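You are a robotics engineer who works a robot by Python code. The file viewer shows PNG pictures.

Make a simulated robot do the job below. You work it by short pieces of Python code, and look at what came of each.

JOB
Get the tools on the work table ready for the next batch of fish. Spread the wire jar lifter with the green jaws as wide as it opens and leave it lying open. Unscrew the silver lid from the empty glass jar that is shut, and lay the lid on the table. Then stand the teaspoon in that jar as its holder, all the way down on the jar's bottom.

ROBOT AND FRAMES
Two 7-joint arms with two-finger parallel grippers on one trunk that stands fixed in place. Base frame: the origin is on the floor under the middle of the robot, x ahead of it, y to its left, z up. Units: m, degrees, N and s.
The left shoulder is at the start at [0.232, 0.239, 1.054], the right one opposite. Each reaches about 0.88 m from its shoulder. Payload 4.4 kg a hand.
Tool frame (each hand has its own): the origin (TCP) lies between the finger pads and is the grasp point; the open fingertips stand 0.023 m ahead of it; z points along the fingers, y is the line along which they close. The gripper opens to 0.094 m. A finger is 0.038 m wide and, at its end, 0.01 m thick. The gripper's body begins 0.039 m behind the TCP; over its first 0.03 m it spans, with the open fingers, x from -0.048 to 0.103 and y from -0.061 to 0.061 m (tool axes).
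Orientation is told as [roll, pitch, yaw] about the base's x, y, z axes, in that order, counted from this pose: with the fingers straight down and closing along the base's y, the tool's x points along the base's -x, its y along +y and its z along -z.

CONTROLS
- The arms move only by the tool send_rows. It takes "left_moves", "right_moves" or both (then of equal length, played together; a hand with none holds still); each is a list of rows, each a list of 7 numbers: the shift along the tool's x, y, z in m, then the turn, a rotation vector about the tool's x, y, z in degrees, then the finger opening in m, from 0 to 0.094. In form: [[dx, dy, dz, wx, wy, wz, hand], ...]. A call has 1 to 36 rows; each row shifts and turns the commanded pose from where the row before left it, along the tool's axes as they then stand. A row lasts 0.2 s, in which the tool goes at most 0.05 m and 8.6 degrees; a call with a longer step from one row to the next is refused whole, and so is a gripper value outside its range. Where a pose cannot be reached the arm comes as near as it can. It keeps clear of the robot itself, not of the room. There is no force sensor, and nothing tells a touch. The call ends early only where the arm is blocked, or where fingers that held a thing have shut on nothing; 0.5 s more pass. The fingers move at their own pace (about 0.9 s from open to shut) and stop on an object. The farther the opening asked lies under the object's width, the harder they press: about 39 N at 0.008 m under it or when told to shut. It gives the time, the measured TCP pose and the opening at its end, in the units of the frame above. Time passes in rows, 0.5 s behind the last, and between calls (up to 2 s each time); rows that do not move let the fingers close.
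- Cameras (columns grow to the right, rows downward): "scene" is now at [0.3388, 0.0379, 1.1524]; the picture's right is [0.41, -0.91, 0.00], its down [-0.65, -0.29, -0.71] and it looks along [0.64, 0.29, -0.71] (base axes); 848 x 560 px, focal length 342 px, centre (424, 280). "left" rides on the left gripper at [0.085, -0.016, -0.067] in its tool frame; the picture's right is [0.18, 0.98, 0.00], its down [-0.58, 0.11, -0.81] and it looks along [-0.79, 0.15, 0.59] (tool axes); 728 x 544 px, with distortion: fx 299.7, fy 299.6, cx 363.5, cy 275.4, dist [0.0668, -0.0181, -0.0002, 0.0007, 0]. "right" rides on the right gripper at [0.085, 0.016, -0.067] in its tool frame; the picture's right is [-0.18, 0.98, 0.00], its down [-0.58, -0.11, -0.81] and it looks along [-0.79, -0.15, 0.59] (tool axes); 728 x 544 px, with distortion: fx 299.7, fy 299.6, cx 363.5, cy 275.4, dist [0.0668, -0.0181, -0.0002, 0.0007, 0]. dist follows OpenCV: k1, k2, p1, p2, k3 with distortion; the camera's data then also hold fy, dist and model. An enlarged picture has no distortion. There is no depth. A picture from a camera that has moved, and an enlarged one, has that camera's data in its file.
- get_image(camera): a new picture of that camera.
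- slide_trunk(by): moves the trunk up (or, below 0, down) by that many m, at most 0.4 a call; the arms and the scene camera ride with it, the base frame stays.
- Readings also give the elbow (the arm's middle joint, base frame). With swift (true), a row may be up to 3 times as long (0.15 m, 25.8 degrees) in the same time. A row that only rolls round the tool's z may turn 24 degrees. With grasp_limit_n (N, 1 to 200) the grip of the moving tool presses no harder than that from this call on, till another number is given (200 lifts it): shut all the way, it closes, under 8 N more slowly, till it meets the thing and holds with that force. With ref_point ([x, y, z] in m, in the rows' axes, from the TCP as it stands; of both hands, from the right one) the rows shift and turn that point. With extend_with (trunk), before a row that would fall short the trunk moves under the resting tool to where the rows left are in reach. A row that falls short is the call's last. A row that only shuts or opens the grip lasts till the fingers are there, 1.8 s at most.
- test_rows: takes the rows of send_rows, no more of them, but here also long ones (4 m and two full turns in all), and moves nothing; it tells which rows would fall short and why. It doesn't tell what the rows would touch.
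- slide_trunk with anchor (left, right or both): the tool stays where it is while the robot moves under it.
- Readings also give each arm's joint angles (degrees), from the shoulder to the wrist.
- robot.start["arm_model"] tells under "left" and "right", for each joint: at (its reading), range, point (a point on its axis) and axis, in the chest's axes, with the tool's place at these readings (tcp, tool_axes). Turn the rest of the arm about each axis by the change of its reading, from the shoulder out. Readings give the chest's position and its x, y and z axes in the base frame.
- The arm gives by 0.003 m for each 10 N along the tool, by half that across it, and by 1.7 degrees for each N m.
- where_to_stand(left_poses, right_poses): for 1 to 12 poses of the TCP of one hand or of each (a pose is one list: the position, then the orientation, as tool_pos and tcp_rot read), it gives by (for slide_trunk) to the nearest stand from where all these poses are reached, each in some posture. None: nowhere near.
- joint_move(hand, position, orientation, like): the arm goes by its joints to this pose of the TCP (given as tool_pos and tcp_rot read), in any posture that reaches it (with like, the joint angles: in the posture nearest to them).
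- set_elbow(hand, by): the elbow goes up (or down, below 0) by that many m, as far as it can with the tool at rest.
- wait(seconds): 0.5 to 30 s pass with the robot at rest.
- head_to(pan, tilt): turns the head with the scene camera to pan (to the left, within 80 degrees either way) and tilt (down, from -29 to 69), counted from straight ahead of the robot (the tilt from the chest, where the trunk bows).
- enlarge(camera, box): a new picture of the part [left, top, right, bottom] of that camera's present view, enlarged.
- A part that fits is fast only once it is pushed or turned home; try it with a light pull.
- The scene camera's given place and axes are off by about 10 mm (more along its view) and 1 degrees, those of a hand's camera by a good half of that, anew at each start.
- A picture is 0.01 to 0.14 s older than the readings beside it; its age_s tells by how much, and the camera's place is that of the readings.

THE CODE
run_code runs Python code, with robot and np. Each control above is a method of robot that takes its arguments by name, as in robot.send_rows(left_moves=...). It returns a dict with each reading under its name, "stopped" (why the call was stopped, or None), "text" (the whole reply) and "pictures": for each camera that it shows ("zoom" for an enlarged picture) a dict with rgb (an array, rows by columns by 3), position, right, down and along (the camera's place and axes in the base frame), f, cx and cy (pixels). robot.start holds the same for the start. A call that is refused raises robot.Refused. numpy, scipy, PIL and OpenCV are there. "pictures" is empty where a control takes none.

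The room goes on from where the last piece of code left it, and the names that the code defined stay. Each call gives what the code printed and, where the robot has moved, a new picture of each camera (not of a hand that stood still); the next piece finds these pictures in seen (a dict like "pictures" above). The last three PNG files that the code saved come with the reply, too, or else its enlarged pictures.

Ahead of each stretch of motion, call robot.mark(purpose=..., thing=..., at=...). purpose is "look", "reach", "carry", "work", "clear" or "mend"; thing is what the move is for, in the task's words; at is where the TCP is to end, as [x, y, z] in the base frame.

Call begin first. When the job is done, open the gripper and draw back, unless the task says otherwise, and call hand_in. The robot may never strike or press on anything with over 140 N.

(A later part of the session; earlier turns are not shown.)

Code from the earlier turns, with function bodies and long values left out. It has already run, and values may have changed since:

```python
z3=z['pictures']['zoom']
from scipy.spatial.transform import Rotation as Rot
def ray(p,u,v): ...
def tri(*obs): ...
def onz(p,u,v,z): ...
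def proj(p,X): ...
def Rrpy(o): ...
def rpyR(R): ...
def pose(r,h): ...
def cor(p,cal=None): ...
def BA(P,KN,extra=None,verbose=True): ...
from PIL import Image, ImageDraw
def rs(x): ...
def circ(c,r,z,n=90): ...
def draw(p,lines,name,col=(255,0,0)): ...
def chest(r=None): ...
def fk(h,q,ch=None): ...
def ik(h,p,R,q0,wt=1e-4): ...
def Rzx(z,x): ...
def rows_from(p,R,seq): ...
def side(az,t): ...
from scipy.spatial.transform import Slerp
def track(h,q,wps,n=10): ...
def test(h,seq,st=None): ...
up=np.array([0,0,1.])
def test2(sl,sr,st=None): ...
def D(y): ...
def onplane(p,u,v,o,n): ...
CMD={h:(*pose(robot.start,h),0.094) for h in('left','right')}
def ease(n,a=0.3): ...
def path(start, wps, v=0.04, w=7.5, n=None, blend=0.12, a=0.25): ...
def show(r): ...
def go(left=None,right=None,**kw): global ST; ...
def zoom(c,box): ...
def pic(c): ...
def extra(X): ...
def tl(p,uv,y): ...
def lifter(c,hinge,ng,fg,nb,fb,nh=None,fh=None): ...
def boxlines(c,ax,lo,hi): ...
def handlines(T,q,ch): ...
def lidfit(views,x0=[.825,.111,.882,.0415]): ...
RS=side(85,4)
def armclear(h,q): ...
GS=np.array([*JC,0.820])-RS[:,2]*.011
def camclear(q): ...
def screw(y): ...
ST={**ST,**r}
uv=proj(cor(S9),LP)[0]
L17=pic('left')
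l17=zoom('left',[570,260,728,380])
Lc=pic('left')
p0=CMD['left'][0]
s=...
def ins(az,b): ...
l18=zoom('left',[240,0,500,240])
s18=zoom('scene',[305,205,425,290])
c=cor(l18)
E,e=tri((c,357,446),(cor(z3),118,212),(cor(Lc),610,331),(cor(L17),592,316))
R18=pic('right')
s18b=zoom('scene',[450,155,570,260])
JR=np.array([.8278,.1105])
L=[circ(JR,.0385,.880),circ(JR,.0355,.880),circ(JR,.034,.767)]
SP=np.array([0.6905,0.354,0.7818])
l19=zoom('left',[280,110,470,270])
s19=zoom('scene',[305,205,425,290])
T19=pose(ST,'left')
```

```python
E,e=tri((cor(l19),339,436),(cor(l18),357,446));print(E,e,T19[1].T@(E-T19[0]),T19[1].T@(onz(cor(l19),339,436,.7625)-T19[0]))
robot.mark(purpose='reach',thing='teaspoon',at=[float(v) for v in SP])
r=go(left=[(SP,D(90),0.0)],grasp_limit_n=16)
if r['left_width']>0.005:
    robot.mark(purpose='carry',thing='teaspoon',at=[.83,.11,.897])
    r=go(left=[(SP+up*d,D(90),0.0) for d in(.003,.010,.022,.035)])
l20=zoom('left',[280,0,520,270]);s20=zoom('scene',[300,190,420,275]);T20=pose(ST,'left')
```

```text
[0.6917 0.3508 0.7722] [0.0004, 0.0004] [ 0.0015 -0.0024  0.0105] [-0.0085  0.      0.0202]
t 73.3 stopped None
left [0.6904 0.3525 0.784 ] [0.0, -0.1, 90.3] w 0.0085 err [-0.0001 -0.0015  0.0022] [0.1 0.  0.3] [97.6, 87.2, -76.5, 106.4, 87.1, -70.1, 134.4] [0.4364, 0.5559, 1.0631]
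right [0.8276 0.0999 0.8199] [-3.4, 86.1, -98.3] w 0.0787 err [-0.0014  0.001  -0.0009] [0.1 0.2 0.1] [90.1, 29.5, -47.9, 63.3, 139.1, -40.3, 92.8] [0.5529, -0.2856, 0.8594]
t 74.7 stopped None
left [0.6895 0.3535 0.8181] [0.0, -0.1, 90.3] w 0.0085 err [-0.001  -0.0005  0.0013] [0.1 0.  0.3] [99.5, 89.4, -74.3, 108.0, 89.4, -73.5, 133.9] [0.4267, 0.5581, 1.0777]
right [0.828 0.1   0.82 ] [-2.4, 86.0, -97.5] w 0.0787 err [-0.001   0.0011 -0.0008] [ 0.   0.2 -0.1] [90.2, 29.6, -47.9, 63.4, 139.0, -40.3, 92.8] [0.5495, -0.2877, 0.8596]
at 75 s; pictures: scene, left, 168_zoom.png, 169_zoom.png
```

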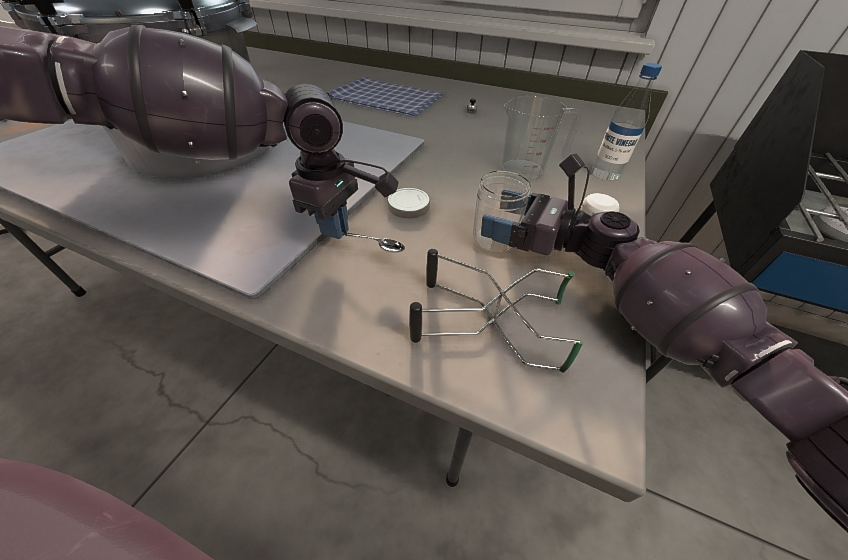

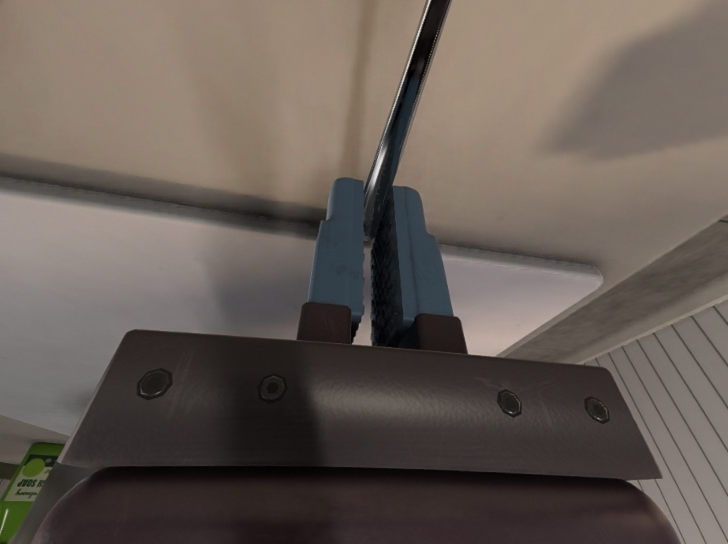

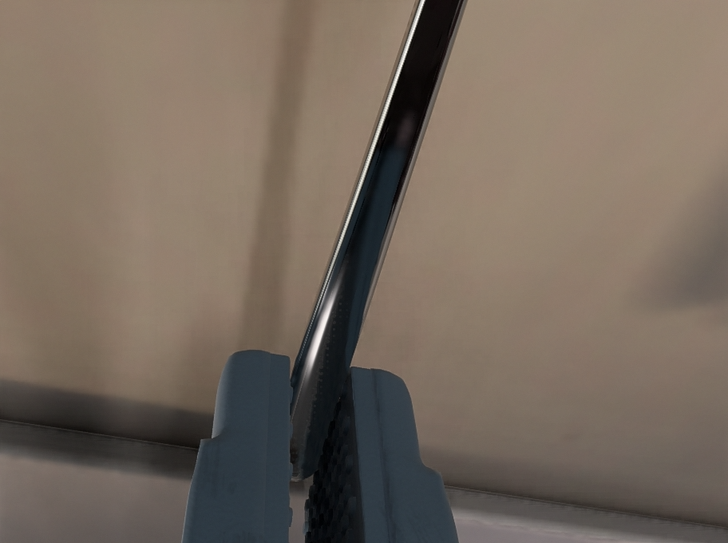

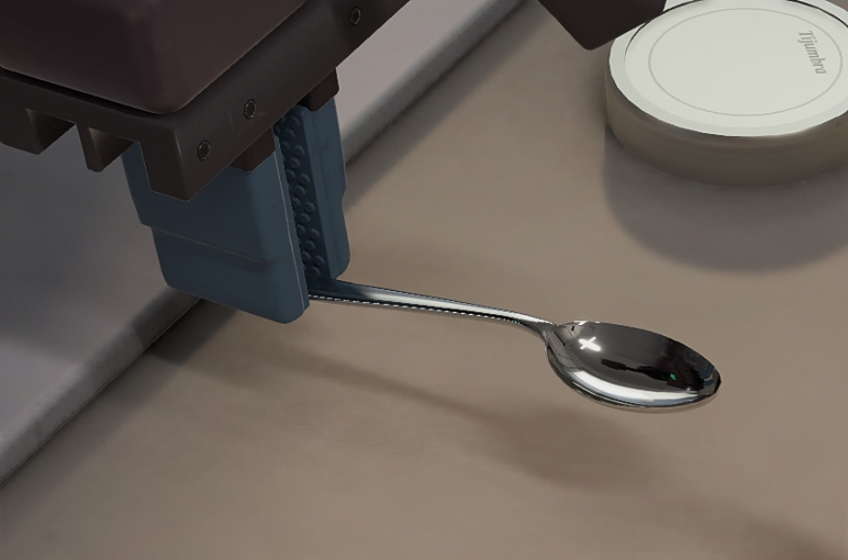

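```python
def intool(p,uv,T): return T[1].T@(onplane(p,*uv,T[0],T[1][:,1])-T[0])
print(intool(s19,(697,385),T19),intool(s20,(719,381),T20))
TIP=np.array([0.132,0,0.013])
AZ=-55;U=np.array([np.cos(np.radians(AZ)),np.sin(np.radians(AZ)),0]);RI=ins(AZ,16)
JR=np.array([.828,.1105])
over=np.array([*JR,.900])-U*.003-RI@TIP;print(over)
Rm=Slerp([0,1],Rot.from_matrix([D(90),RI]))
s=path(CMD['left'],[([.705,.335,.91],Rm(.15).as_matrix(),0),([.79,.21,1.03],Rm(.7).as_matrix(),0),(over,RI,0)],v=.035,w=7,blend=.1,a=.2)
print(np.array([[*p,*(p+R@TIP),*(p+R@[.095,-.016,-.075])] for p,R,w in s]))
fin=np.array([*JR,.895])+U*.002
t=test('left',s+[(fin,RI,0)])
q=np.array(ST['left_joint angles']);q=track('left',q,[(p,R) for p,R,w in s[3::4]]+[(over,RI),(fin,RI)],n=4)
```

```text
[0.1328 0.     0.0075] [ 0.1318 -0.      0.0105]
[0.84   0.0934 1.0305]
[[0.6909 0.3535 0.8193 0.6899 0.2215 0.806  0.7056 0.2582 0.8942]
 [0.692  0.352  0.8267 0.688  0.2202 0.8126 0.703  0.2559 0.9013]
 [0.694  0.3495 0.8391 0.6849 0.2181 0.8235 0.6986 0.2524 0.9129]
 [0.6967 0.3459 0.8564 0.6807 0.2155 0.8384 0.6924 0.2478 0.9289]
 [0.7006 0.3406 0.8754 0.6761 0.212  0.854  0.685  0.2419 0.9456]
 [0.7058 0.3334 0.8958 0.6713 0.208  0.8697 0.6765 0.2353 0.9624]
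 [0.7116 0.3251 0.9133 0.6677 0.204  0.8816 0.6687 0.229  0.9752]
 [0.7179 0.3161 0.9272 0.6654 0.2002 0.8896 0.6621 0.2232 0.9835]
 [0.7246 0.3061 0.9377 0.6645 0.1964 0.8936 0.6567 0.2179 0.9877]
 [0.7315 0.296  0.9475 0.6649 0.1932 0.8966 0.6524 0.2135 0.9904]
 [0.7384 0.2859 0.9572 0.6664 0.1907 0.8993 0.6492 0.2104 0.9925]
 [0.7453 0.2757 0.9669 0.6691 0.1889 0.9018 0.6472 0.2083 0.9941]
 [0.7522 0.2656 0.9766 0.6731 0.1875 0.9042 0.6467 0.2071 0.9953]
 [0.7591 0.2555 0.9864 0.6785 0.1865 0.9067 0.6476 0.2067 0.9962]
 [0.766  0.2453 0.9961 0.6852 0.1857 0.9094 0.65   0.2071 0.997 ]
 [0.7729 0.2352 1.0058 0.6933 0.185  0.9123 0.6541 0.2079 0.9978]
 [0.7798 0.2243 1.0145 0.7028 0.1835 0.9145 0.66   0.2084 0.9976]
 [0.7869 0.212  1.0213 0.7138 0.1805 0.9153 0.6676 0.2077 0.9958]
 [0.794  0.1982 1.0262 0.726  0.1757 0.9146 0.6769 0.2056 0.9925]
 [0.8013 0.183  1.0291 0.7396 0.169  0.9126 0.6881 0.202  0.9876]
 [0.8087 0.1664 1.0302 0.7544 0.1605 0.9093 0.7009 0.1966 0.9814]
 [0.8161 0.1491 1.0302 0.7702 0.1505 0.9058 0.7153 0.1902 0.975 ]
 [0.8234 0.1321 1.0303 0.7866 0.14   0.9031 0.7308 0.1832 0.9694]
 [0.8294 0.1181 1.0304 0.8005 0.1308 0.9015 0.7444 0.1771 0.9654]
 [0.834  0.1073 1.0304 0.8117 0.1232 0.9006 0.7556 0.1719 0.9627]
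 [0.8373 0.0996 1.0304 0.8197 0.1176 0.9002 0.7638 0.168  0.961 ]
 [0.8393 0.0949 1.0305 0.8246 0.1141 0.9    0.7688 0.1655 0.9601]
 [0.84   0.0934 1.0305 0.8263 0.113  0.9    0.7705 0.1647 0.9598]]
left every row is in reach
left [0.697 0.346 0.856] [-6. -2. 82.] [102.  91. -73. 112.  86. -74. 129.] 0.0 0.0 elbow [0.4219 0.5614 1.0922]
left [0.718 0.316 0.927] [-19. -11.  64.] [108.  93. -69. 117.  77. -72. 117.] 0.0 0.0 elbow [0.4182 0.5612 1.1106]
left [0.745 0.276 0.967] [-29. -25.  46.] [109.  91. -67. 120.  67. -63. 103.] 0.0 0.0 elbow [0.4263 0.5563 1.1123]
left [0.773 0.235 1.006] [-36. -40.  28.] [110.  90. -66. 119.  60. -49.  85.] 0.0 0.0 elbow [0.4363 0.5503 1.1113]
left [0.801 0.183 1.029] [-35. -57.   6.] [112.  85. -68. 114.  59. -33.  63.] 0.0 0.0 elbow [0.4618 0.5339 1.1034]
left [0.829 0.118 1.03 ] [-17. -71. -31.] [118.  77. -78. 105.  74. -14.  28.] 0.0 0.0 elbow [0.5033 0.4974 1.1056]
left [0.84  0.093 1.03 ] [ -0. -74. -55.] [115.  73. -73. 100.  99. -14.  -5.] 0.0 0.0 elbow [0.5209 0.4808 1.0868]
left [0.84  0.093 1.03 ] [  0. -74. -55.] [115.  73. -73. 100.  99. -14.  -5.] 0.0 0.0 elbow [0.5209 0.4808 1.0868]
left [0.829 0.109 0.895] [  0. -74. -55.] [ 98.  69. -69.  99. 100.  -6. -19.] 0.0 0.0 elbow [0.5103 0.4882 1.006 ]
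at 75 s; pictures: scene
```

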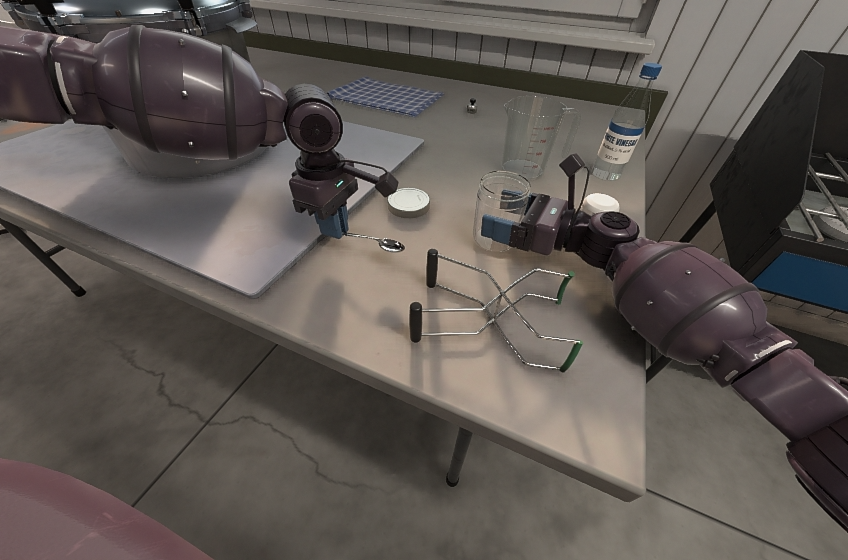

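```python
AZ=-38;U=np.array([np.cos(np.radians(AZ)),np.sin(np.radians(AZ)),0]);RI=ins(AZ,16)
over=np.array([*JR,.902])-U*.003-RI@TIP
Rm=Slerp([0,1],Rot.from_matrix([D(90),RI]))
s=path(CMD['left'],[([.71,.337,.91],Rm(.15).as_matrix(),0),([.795,.21,1.03],Rm(.7).as_matrix(),0),(over,RI,0)],v=.035,w=7,blend=.1,a=.2)
fin=np.array([*JR,.895])+U*.002
t=test('left',s+[(fin,RI,0)]);print(min((p+R@TIP)[2] for p,R,w in s[12:]))
if 'every row' in t['text']:
    robot.mark(purpose='carry',thing='teaspoon',at=[float(v) for v in fin])
    r=go(left=s)
    s21=zoom('scene',[430,50,610,230]);T21=pose(ST,'left');R21=pic('right');Image.fromarray(R21['rgb']).save('r.png');Image.fromarray(s21['rgb']).save('s.png')
```

```text
left every row is in reach
0.9019999999999999
t 79.9 stopped None
left [0.8465 0.0959 1.0315] [-0.2, -74.0, -37.8] w 0.0085 err [ 0.002  -0.0017 -0.001 ] [-0.  0.  0.] [115.2, 71.6, -72.4, 105.2, 37.3, -26.1, 59.5] [0.5258, 0.4774, 1.0877]
right [0.8279 0.1    0.8199] [-3.3, 86.0, -98.4] w 0.0787 err [-0.0011  0.0011 -0.0009] [ 0.   0.2 -0.1] [89.9, 29.3, -47.8, 63.0, 139.1, -40.5, 92.6] [0.5501, -0.287, 0.861]
at 80 s; pictures: scene, left, r.png, s.png
```

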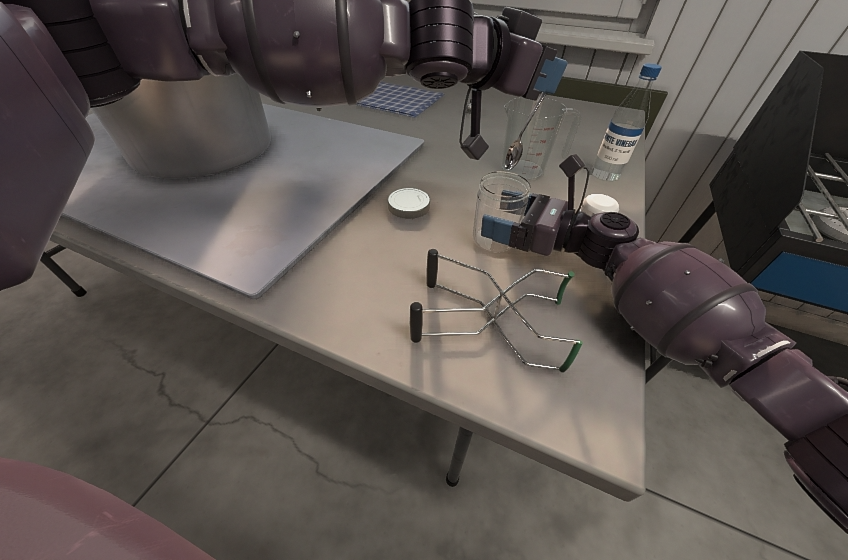

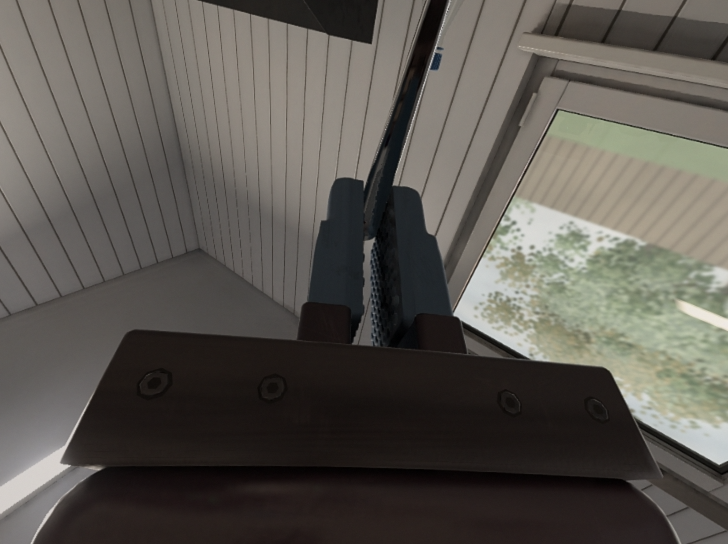

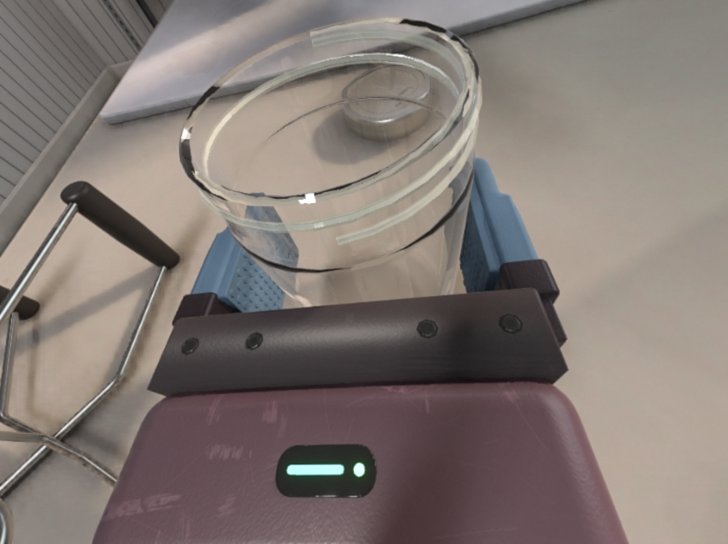

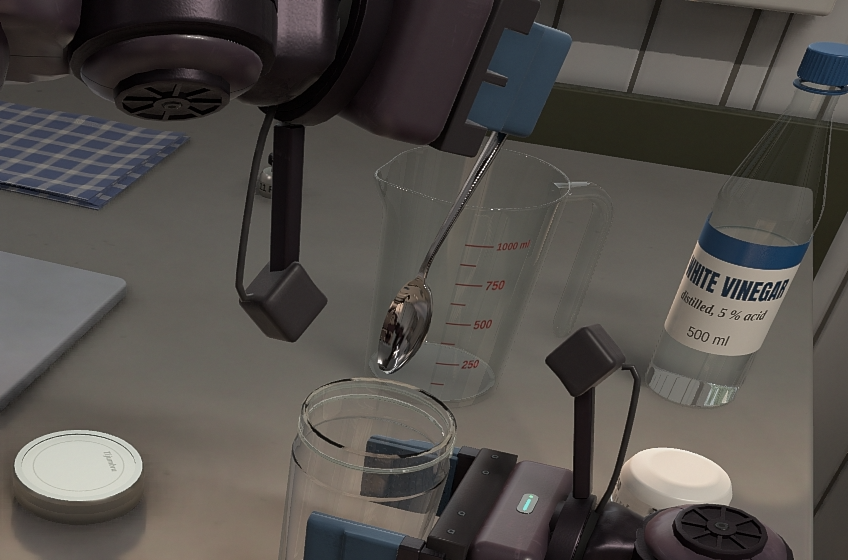

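```python
tt=intool(s21,(386,372),T21);print(tt,T21[0]+T21[1]@tt)
if np.linalg.norm(tt-TIP)<.008:
    robot.mark(purpose='carry',thing='teaspoon',at=[float(v) for v in fin])
    r=go(left=path(CMD['left'],[(fin+up*.007,RI,0)],v=.018))
    s22=zoom('scene',[440,140,580,265]);T22=pose(ST,'left');R22=pic('right');Image.fromarray(R22['rgb']).save('r.png');Image.fromarray(s22['rgb']).save('s.png')
```

```text
[0.131  0.     0.0116] [0.8268 0.1111 0.9024]
t 82.3 stopped None
left [0.8304 0.1099 0.9004] [-0.4, -74.1, -37.5] w 0.0085 err [ 0.0008  0.0006 -0.0016] [-0.1 -0.   0.1] [94.3, 67.5, -63.3, 105.5, 15.5, -23.9, 67.0] [0.5059, 0.4829, 0.9869]
right [0.8279 0.1    0.82  ] [-3.3, 86.0, -98.3] w 0.0787 err [-0.0011  0.0011 -0.0008] [ 0.   0.2 -0. ] [90.1, 29.6, -47.8, 63.4, 139.0, -40.3, 92.9] [0.5505, -0.285, 0.8593]
at 82 s; pictures: scene, left, r.png, s.png
```

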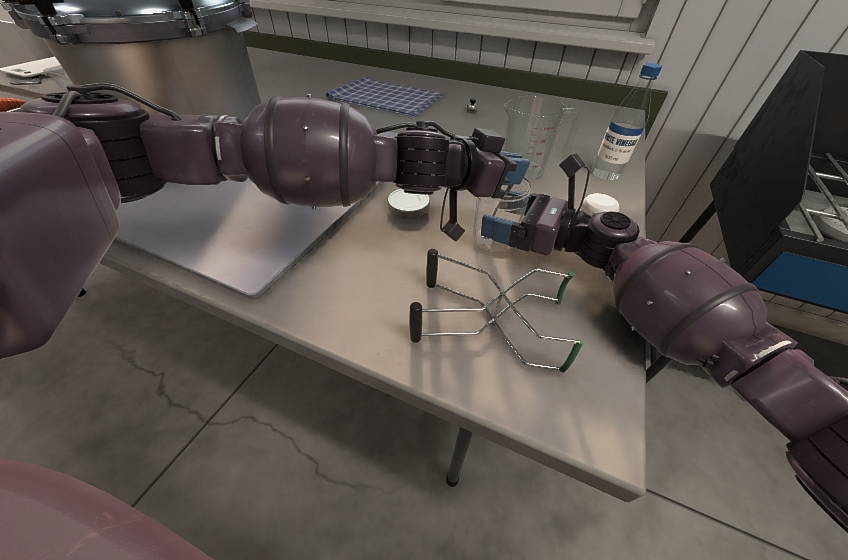

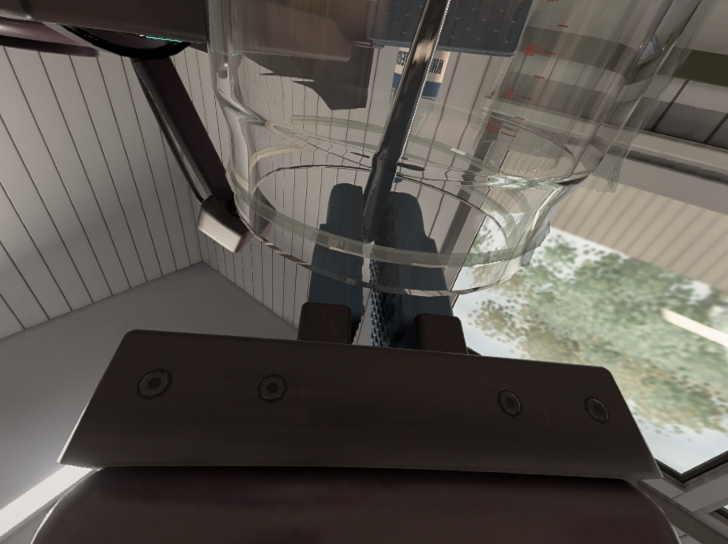

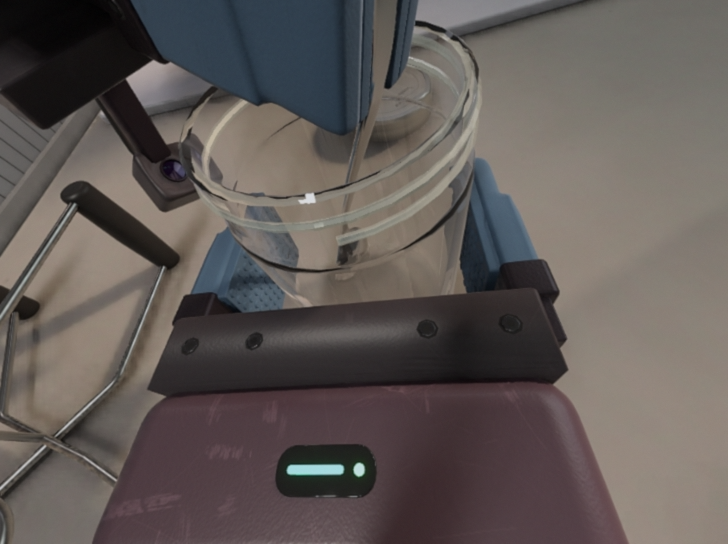

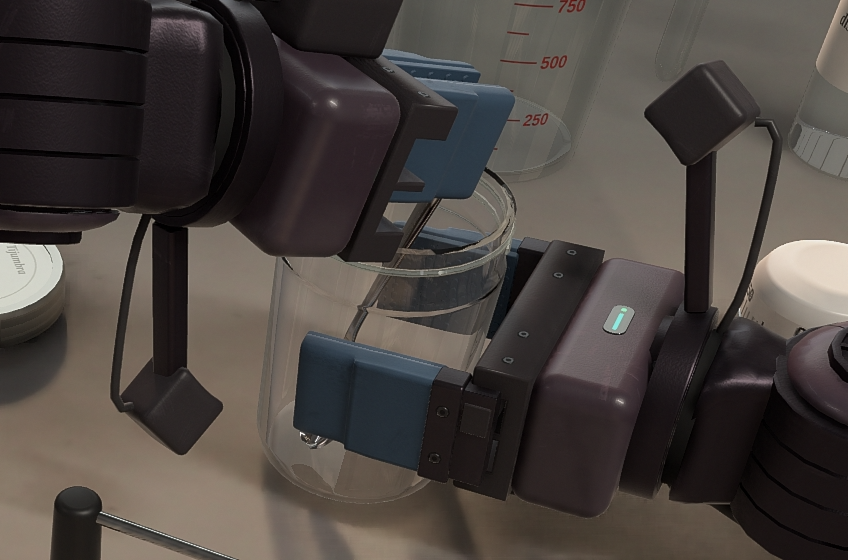

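```python
robot.mark(purpose='carry',thing='teaspoon',at=[float(v) for v in fin])
r=go(left=[(fin+up*d,RI,0) for d in(.0045,.002,.0005)])
sa=zoom('scene',[440,140,580,265])
robot.mark(purpose='clear',thing='teaspoon',at=[float(v) for v in fin])
r=go(left=[(CMD['left'][0],RI,.020)])
sb=zoom('scene',[440,140,580,265]);rb=zoom('right',[150,0,550,320])
```

```text
t 83.1 stopped None
left [0.8293 0.1091 0.8959] [-0.1, -74.1, -37.7] w 0.0085 err [-0.0003 -0.0002  0.0004] [-0.1 -0.1  0.2] [93.9, 67.1, -64.0, 105.1, 13.3, -23.5, 68.8] [0.5055, 0.4814, 0.987]
right [0.8279 0.0999 0.82  ] [-2.6, 86.0, -97.8] w 0.0787 err [-0.0011  0.001  -0.0008] [ 0.   0.2 -0.2] [89.9, 29.3, -47.8, 63.0, 139.1, -40.5, 92.6] [0.5494, -0.2875, 0.8585]
t 83.9 stopped None
left [0.8292 0.1073 0.8953] [-0.1, -74.0, -37.8] w 0.0202 err [-0.0004 -0.002  -0.0002] [-0.   0.   0.1] [93.8, 67.1, -63.9, 105.1, 13.2, -23.6, 68.8] [0.5067, 0.4858, 0.9851]
right [0.8279 0.0999 0.8199] [-3.5, 86.0, -98.6] w 0.0787 err [-0.0011  0.001  -0.0009] [ 0.   0.2 -0.1] [90.0, 29.4, -47.8, 63.1, 139.1, -40.5, 92.7] [0.5513, -0.2885, 0.8603]
at 84 s; pictures: scene, left, 183_zoom.png, 185_zoom.png, 186_zoom.png
```

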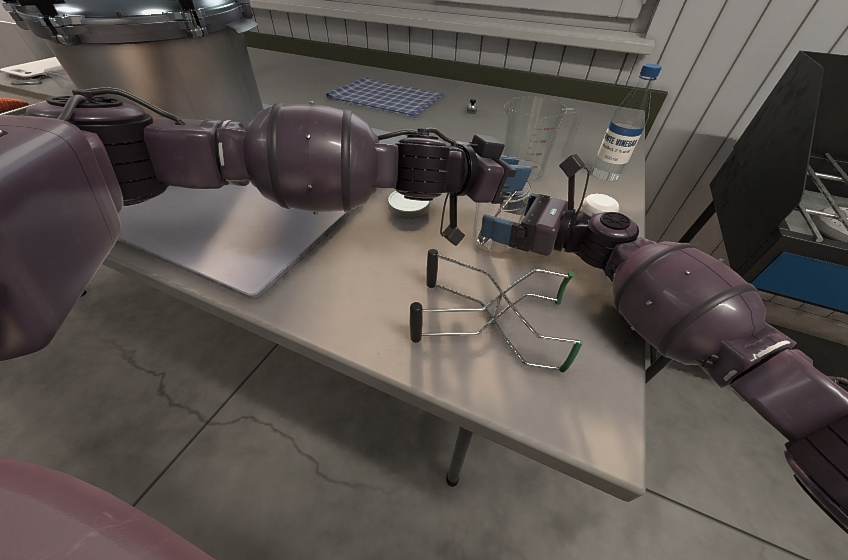

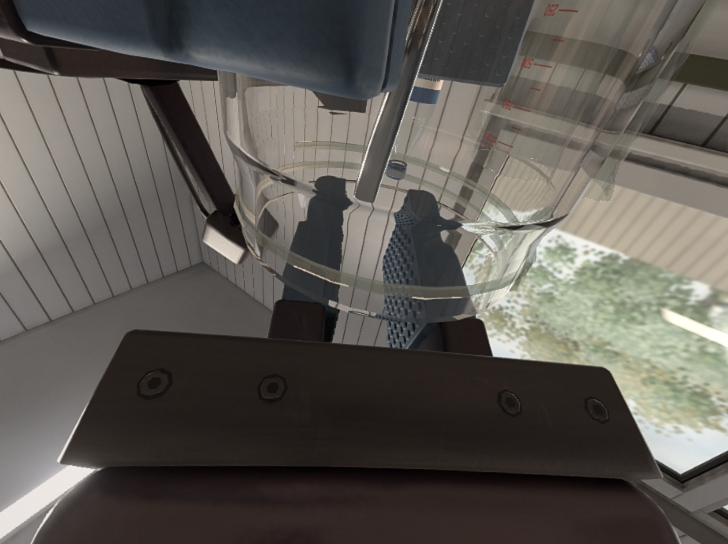

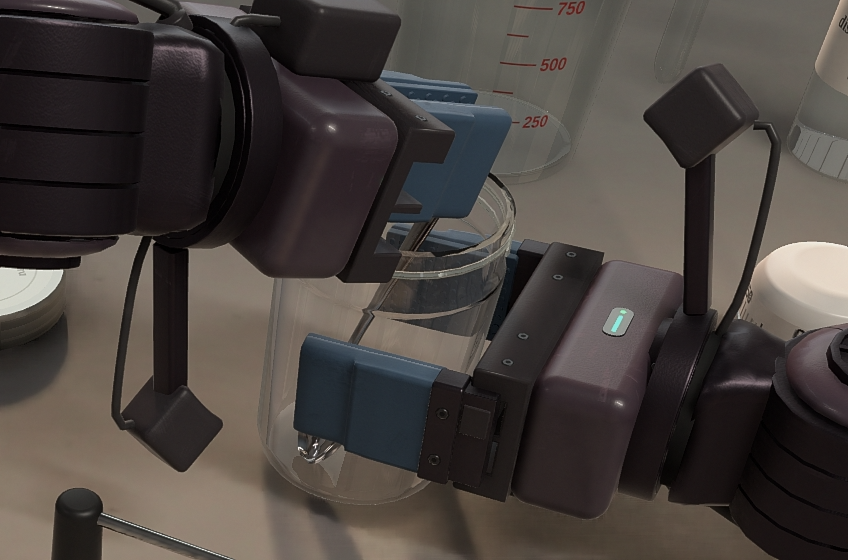

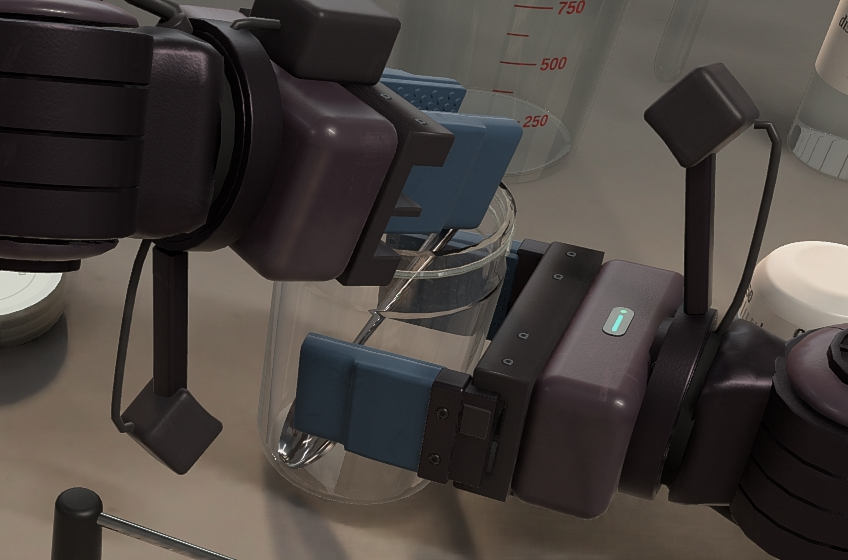

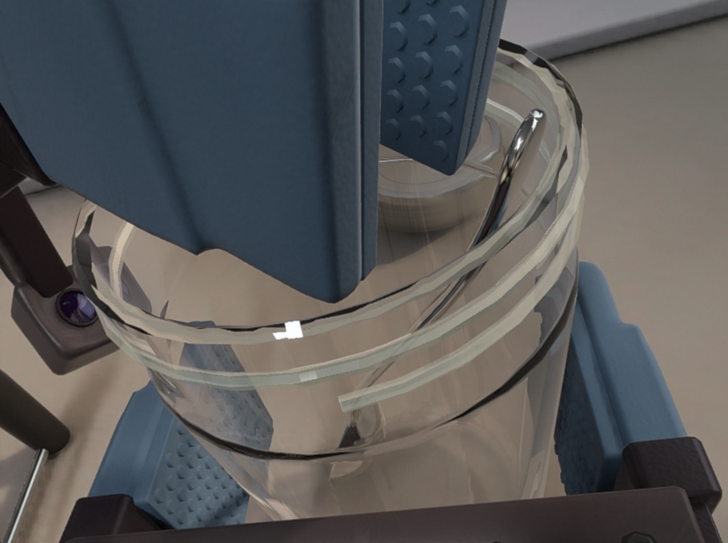

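```python
p0=CMD['left'][0]
endL=p0+up*.13-U*.13;endR=GS-RS[:,2]*.13+up*.08+[-.02,0,0]
robot.mark(purpose='clear',thing='glass jar with the teaspoon',at=[float(v) for v in endR])
r=go(right=[(GS,RS,.094)],grasp_limit_n=200)
sl=path(CMD['left'],[(p0+up*.06-U*.012,RI,.02),(endL,RI,.094)],n=12)
sr=path(CMD['right'],[(GS-RS[:,2]*.05+up*.008,RS,.094),(GS-RS[:,2]*.085+up*.035,RS,.094),(endR,RS,.094)],n=12)
print(test2(sl,sr))
if r['right_width']>.09: r=go(left=sl,right=sr)
f1=zoom('scene',[440,145,570,265]);f2=zoom('scene',[370,170,630,400]);f3=zoom('right',[220,40,520,320])
```

```text
t 84.7 stopped None
left [0.8293 0.1074 0.8957] [0.0, -74.1, -37.8] w 0.0202 err [-0.0003 -0.0019  0.0002] [-0.1 -0.1  0.2] [93.8, 67.1, -63.9, 105.1, 13.2, -23.6, 68.8] [0.5067, 0.4858, 0.9851]
right [0.8279 0.1    0.8199] [-3.7, 86.1, -98.6] w 0.0938 err [-0.0011  0.0011 -0.0009] [0.1 0.2 0.1] [90.0, 29.3, -47.8, 63.0, 139.1, -40.5, 92.7] [0.5516, -0.2845, 0.8591]
every row is in reach
t 87.6 stopped None
left [0.7278 0.1897 1.0233] [0.0, -74.1, -37.7] w 0.0939 err [ 0.0007  0.0004 -0.0022] [-0.1 -0.1  0.3] [101.7, 93.9, -63.6, 128.3, 28.8, -24.1, 69.9] [0.4074, 0.5689, 1.1032]
right [ 0.7997 -0.0304  0.9101] [-3.6, 86.1, -98.5] w 0.0938 err [ 0.002  -0.0001  0.0003] [0.1 0.2 0.1] [84.8, 49.7, -41.5, 85.9, 138.7, -41.3, 105.8] [0.5209, -0.4175, 0.8929]
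at 88 s; pictures: scene, right, left, 191_zoom.png, 192_zoom.png, 193_zoom.png
```

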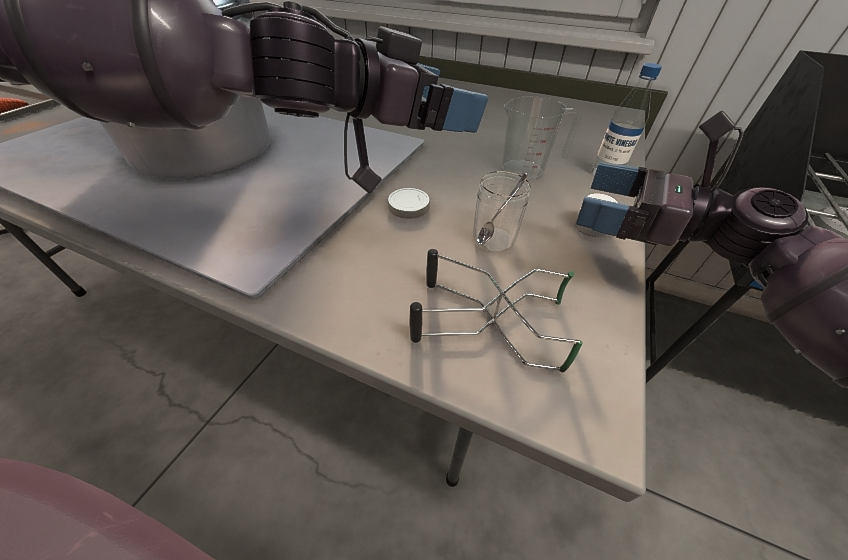

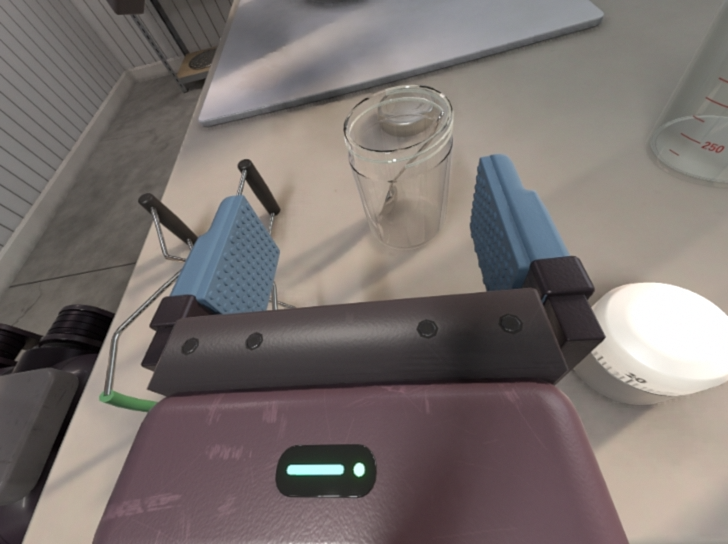

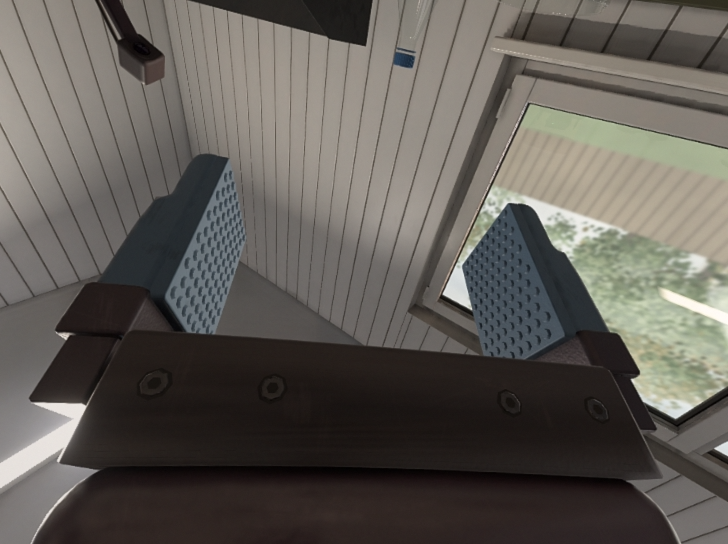

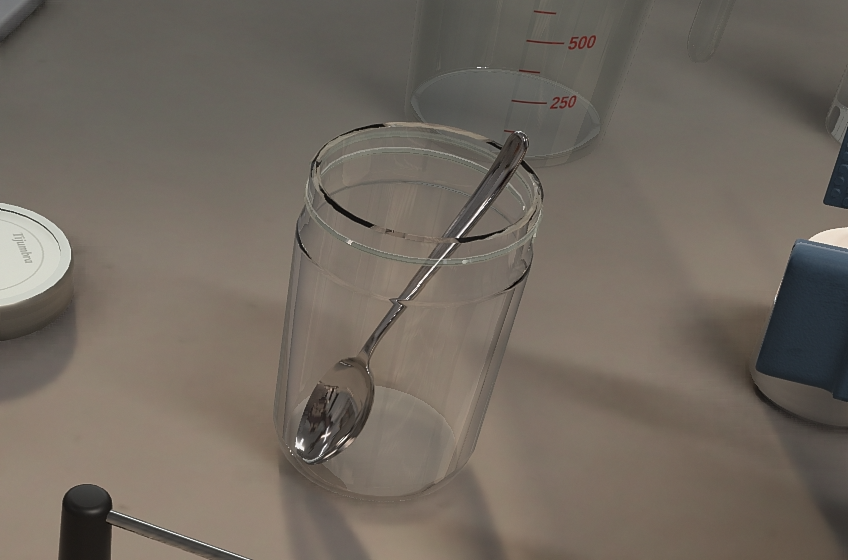

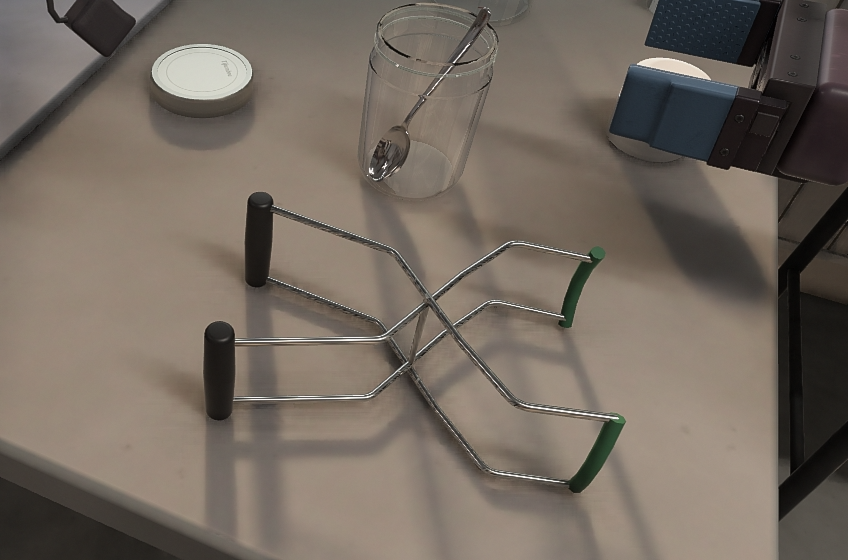

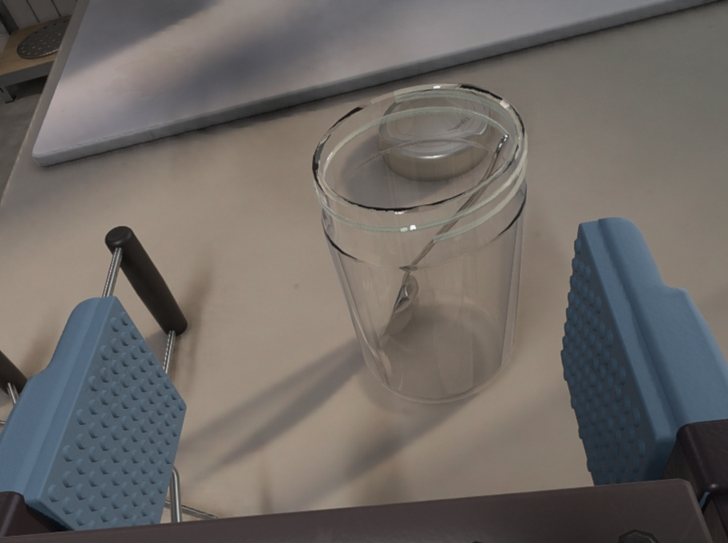

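```python
lifter(f2,(429,298),(617,418),(597,253),(517,404),(513,243),(220,330),(260,199))
print('spoon tip',tri((cor(f1),305,460),(cor(f3),386,343)),'end',tri((cor(f1),520,134),(cor(f3),505,134)))
```

```text
hinge [0.6454 0.056  0.8273] greens [ 0.6071 -0.0461  0.8294] [ 0.7182 -0.0217  0.8298] gap 0.1137 bend gap 0.1184 angle 63.7 104.7 axis -78.7 r 0.1091 0.1065
near handle [0.5729 0.1467 0.8322]
far handle [0.6746 0.1685 0.8322]
spoon tip (array([0.8048, 0.1277, 0.7608]), [0.0032, 0.0032]) end (array([0.8564, 0.087 , 0.8878]), [0.0013, 0.0013])
at 88 s; pictures: none, as the robot has not moved
```

Request:
hand_in()

```text
Handed in.
```

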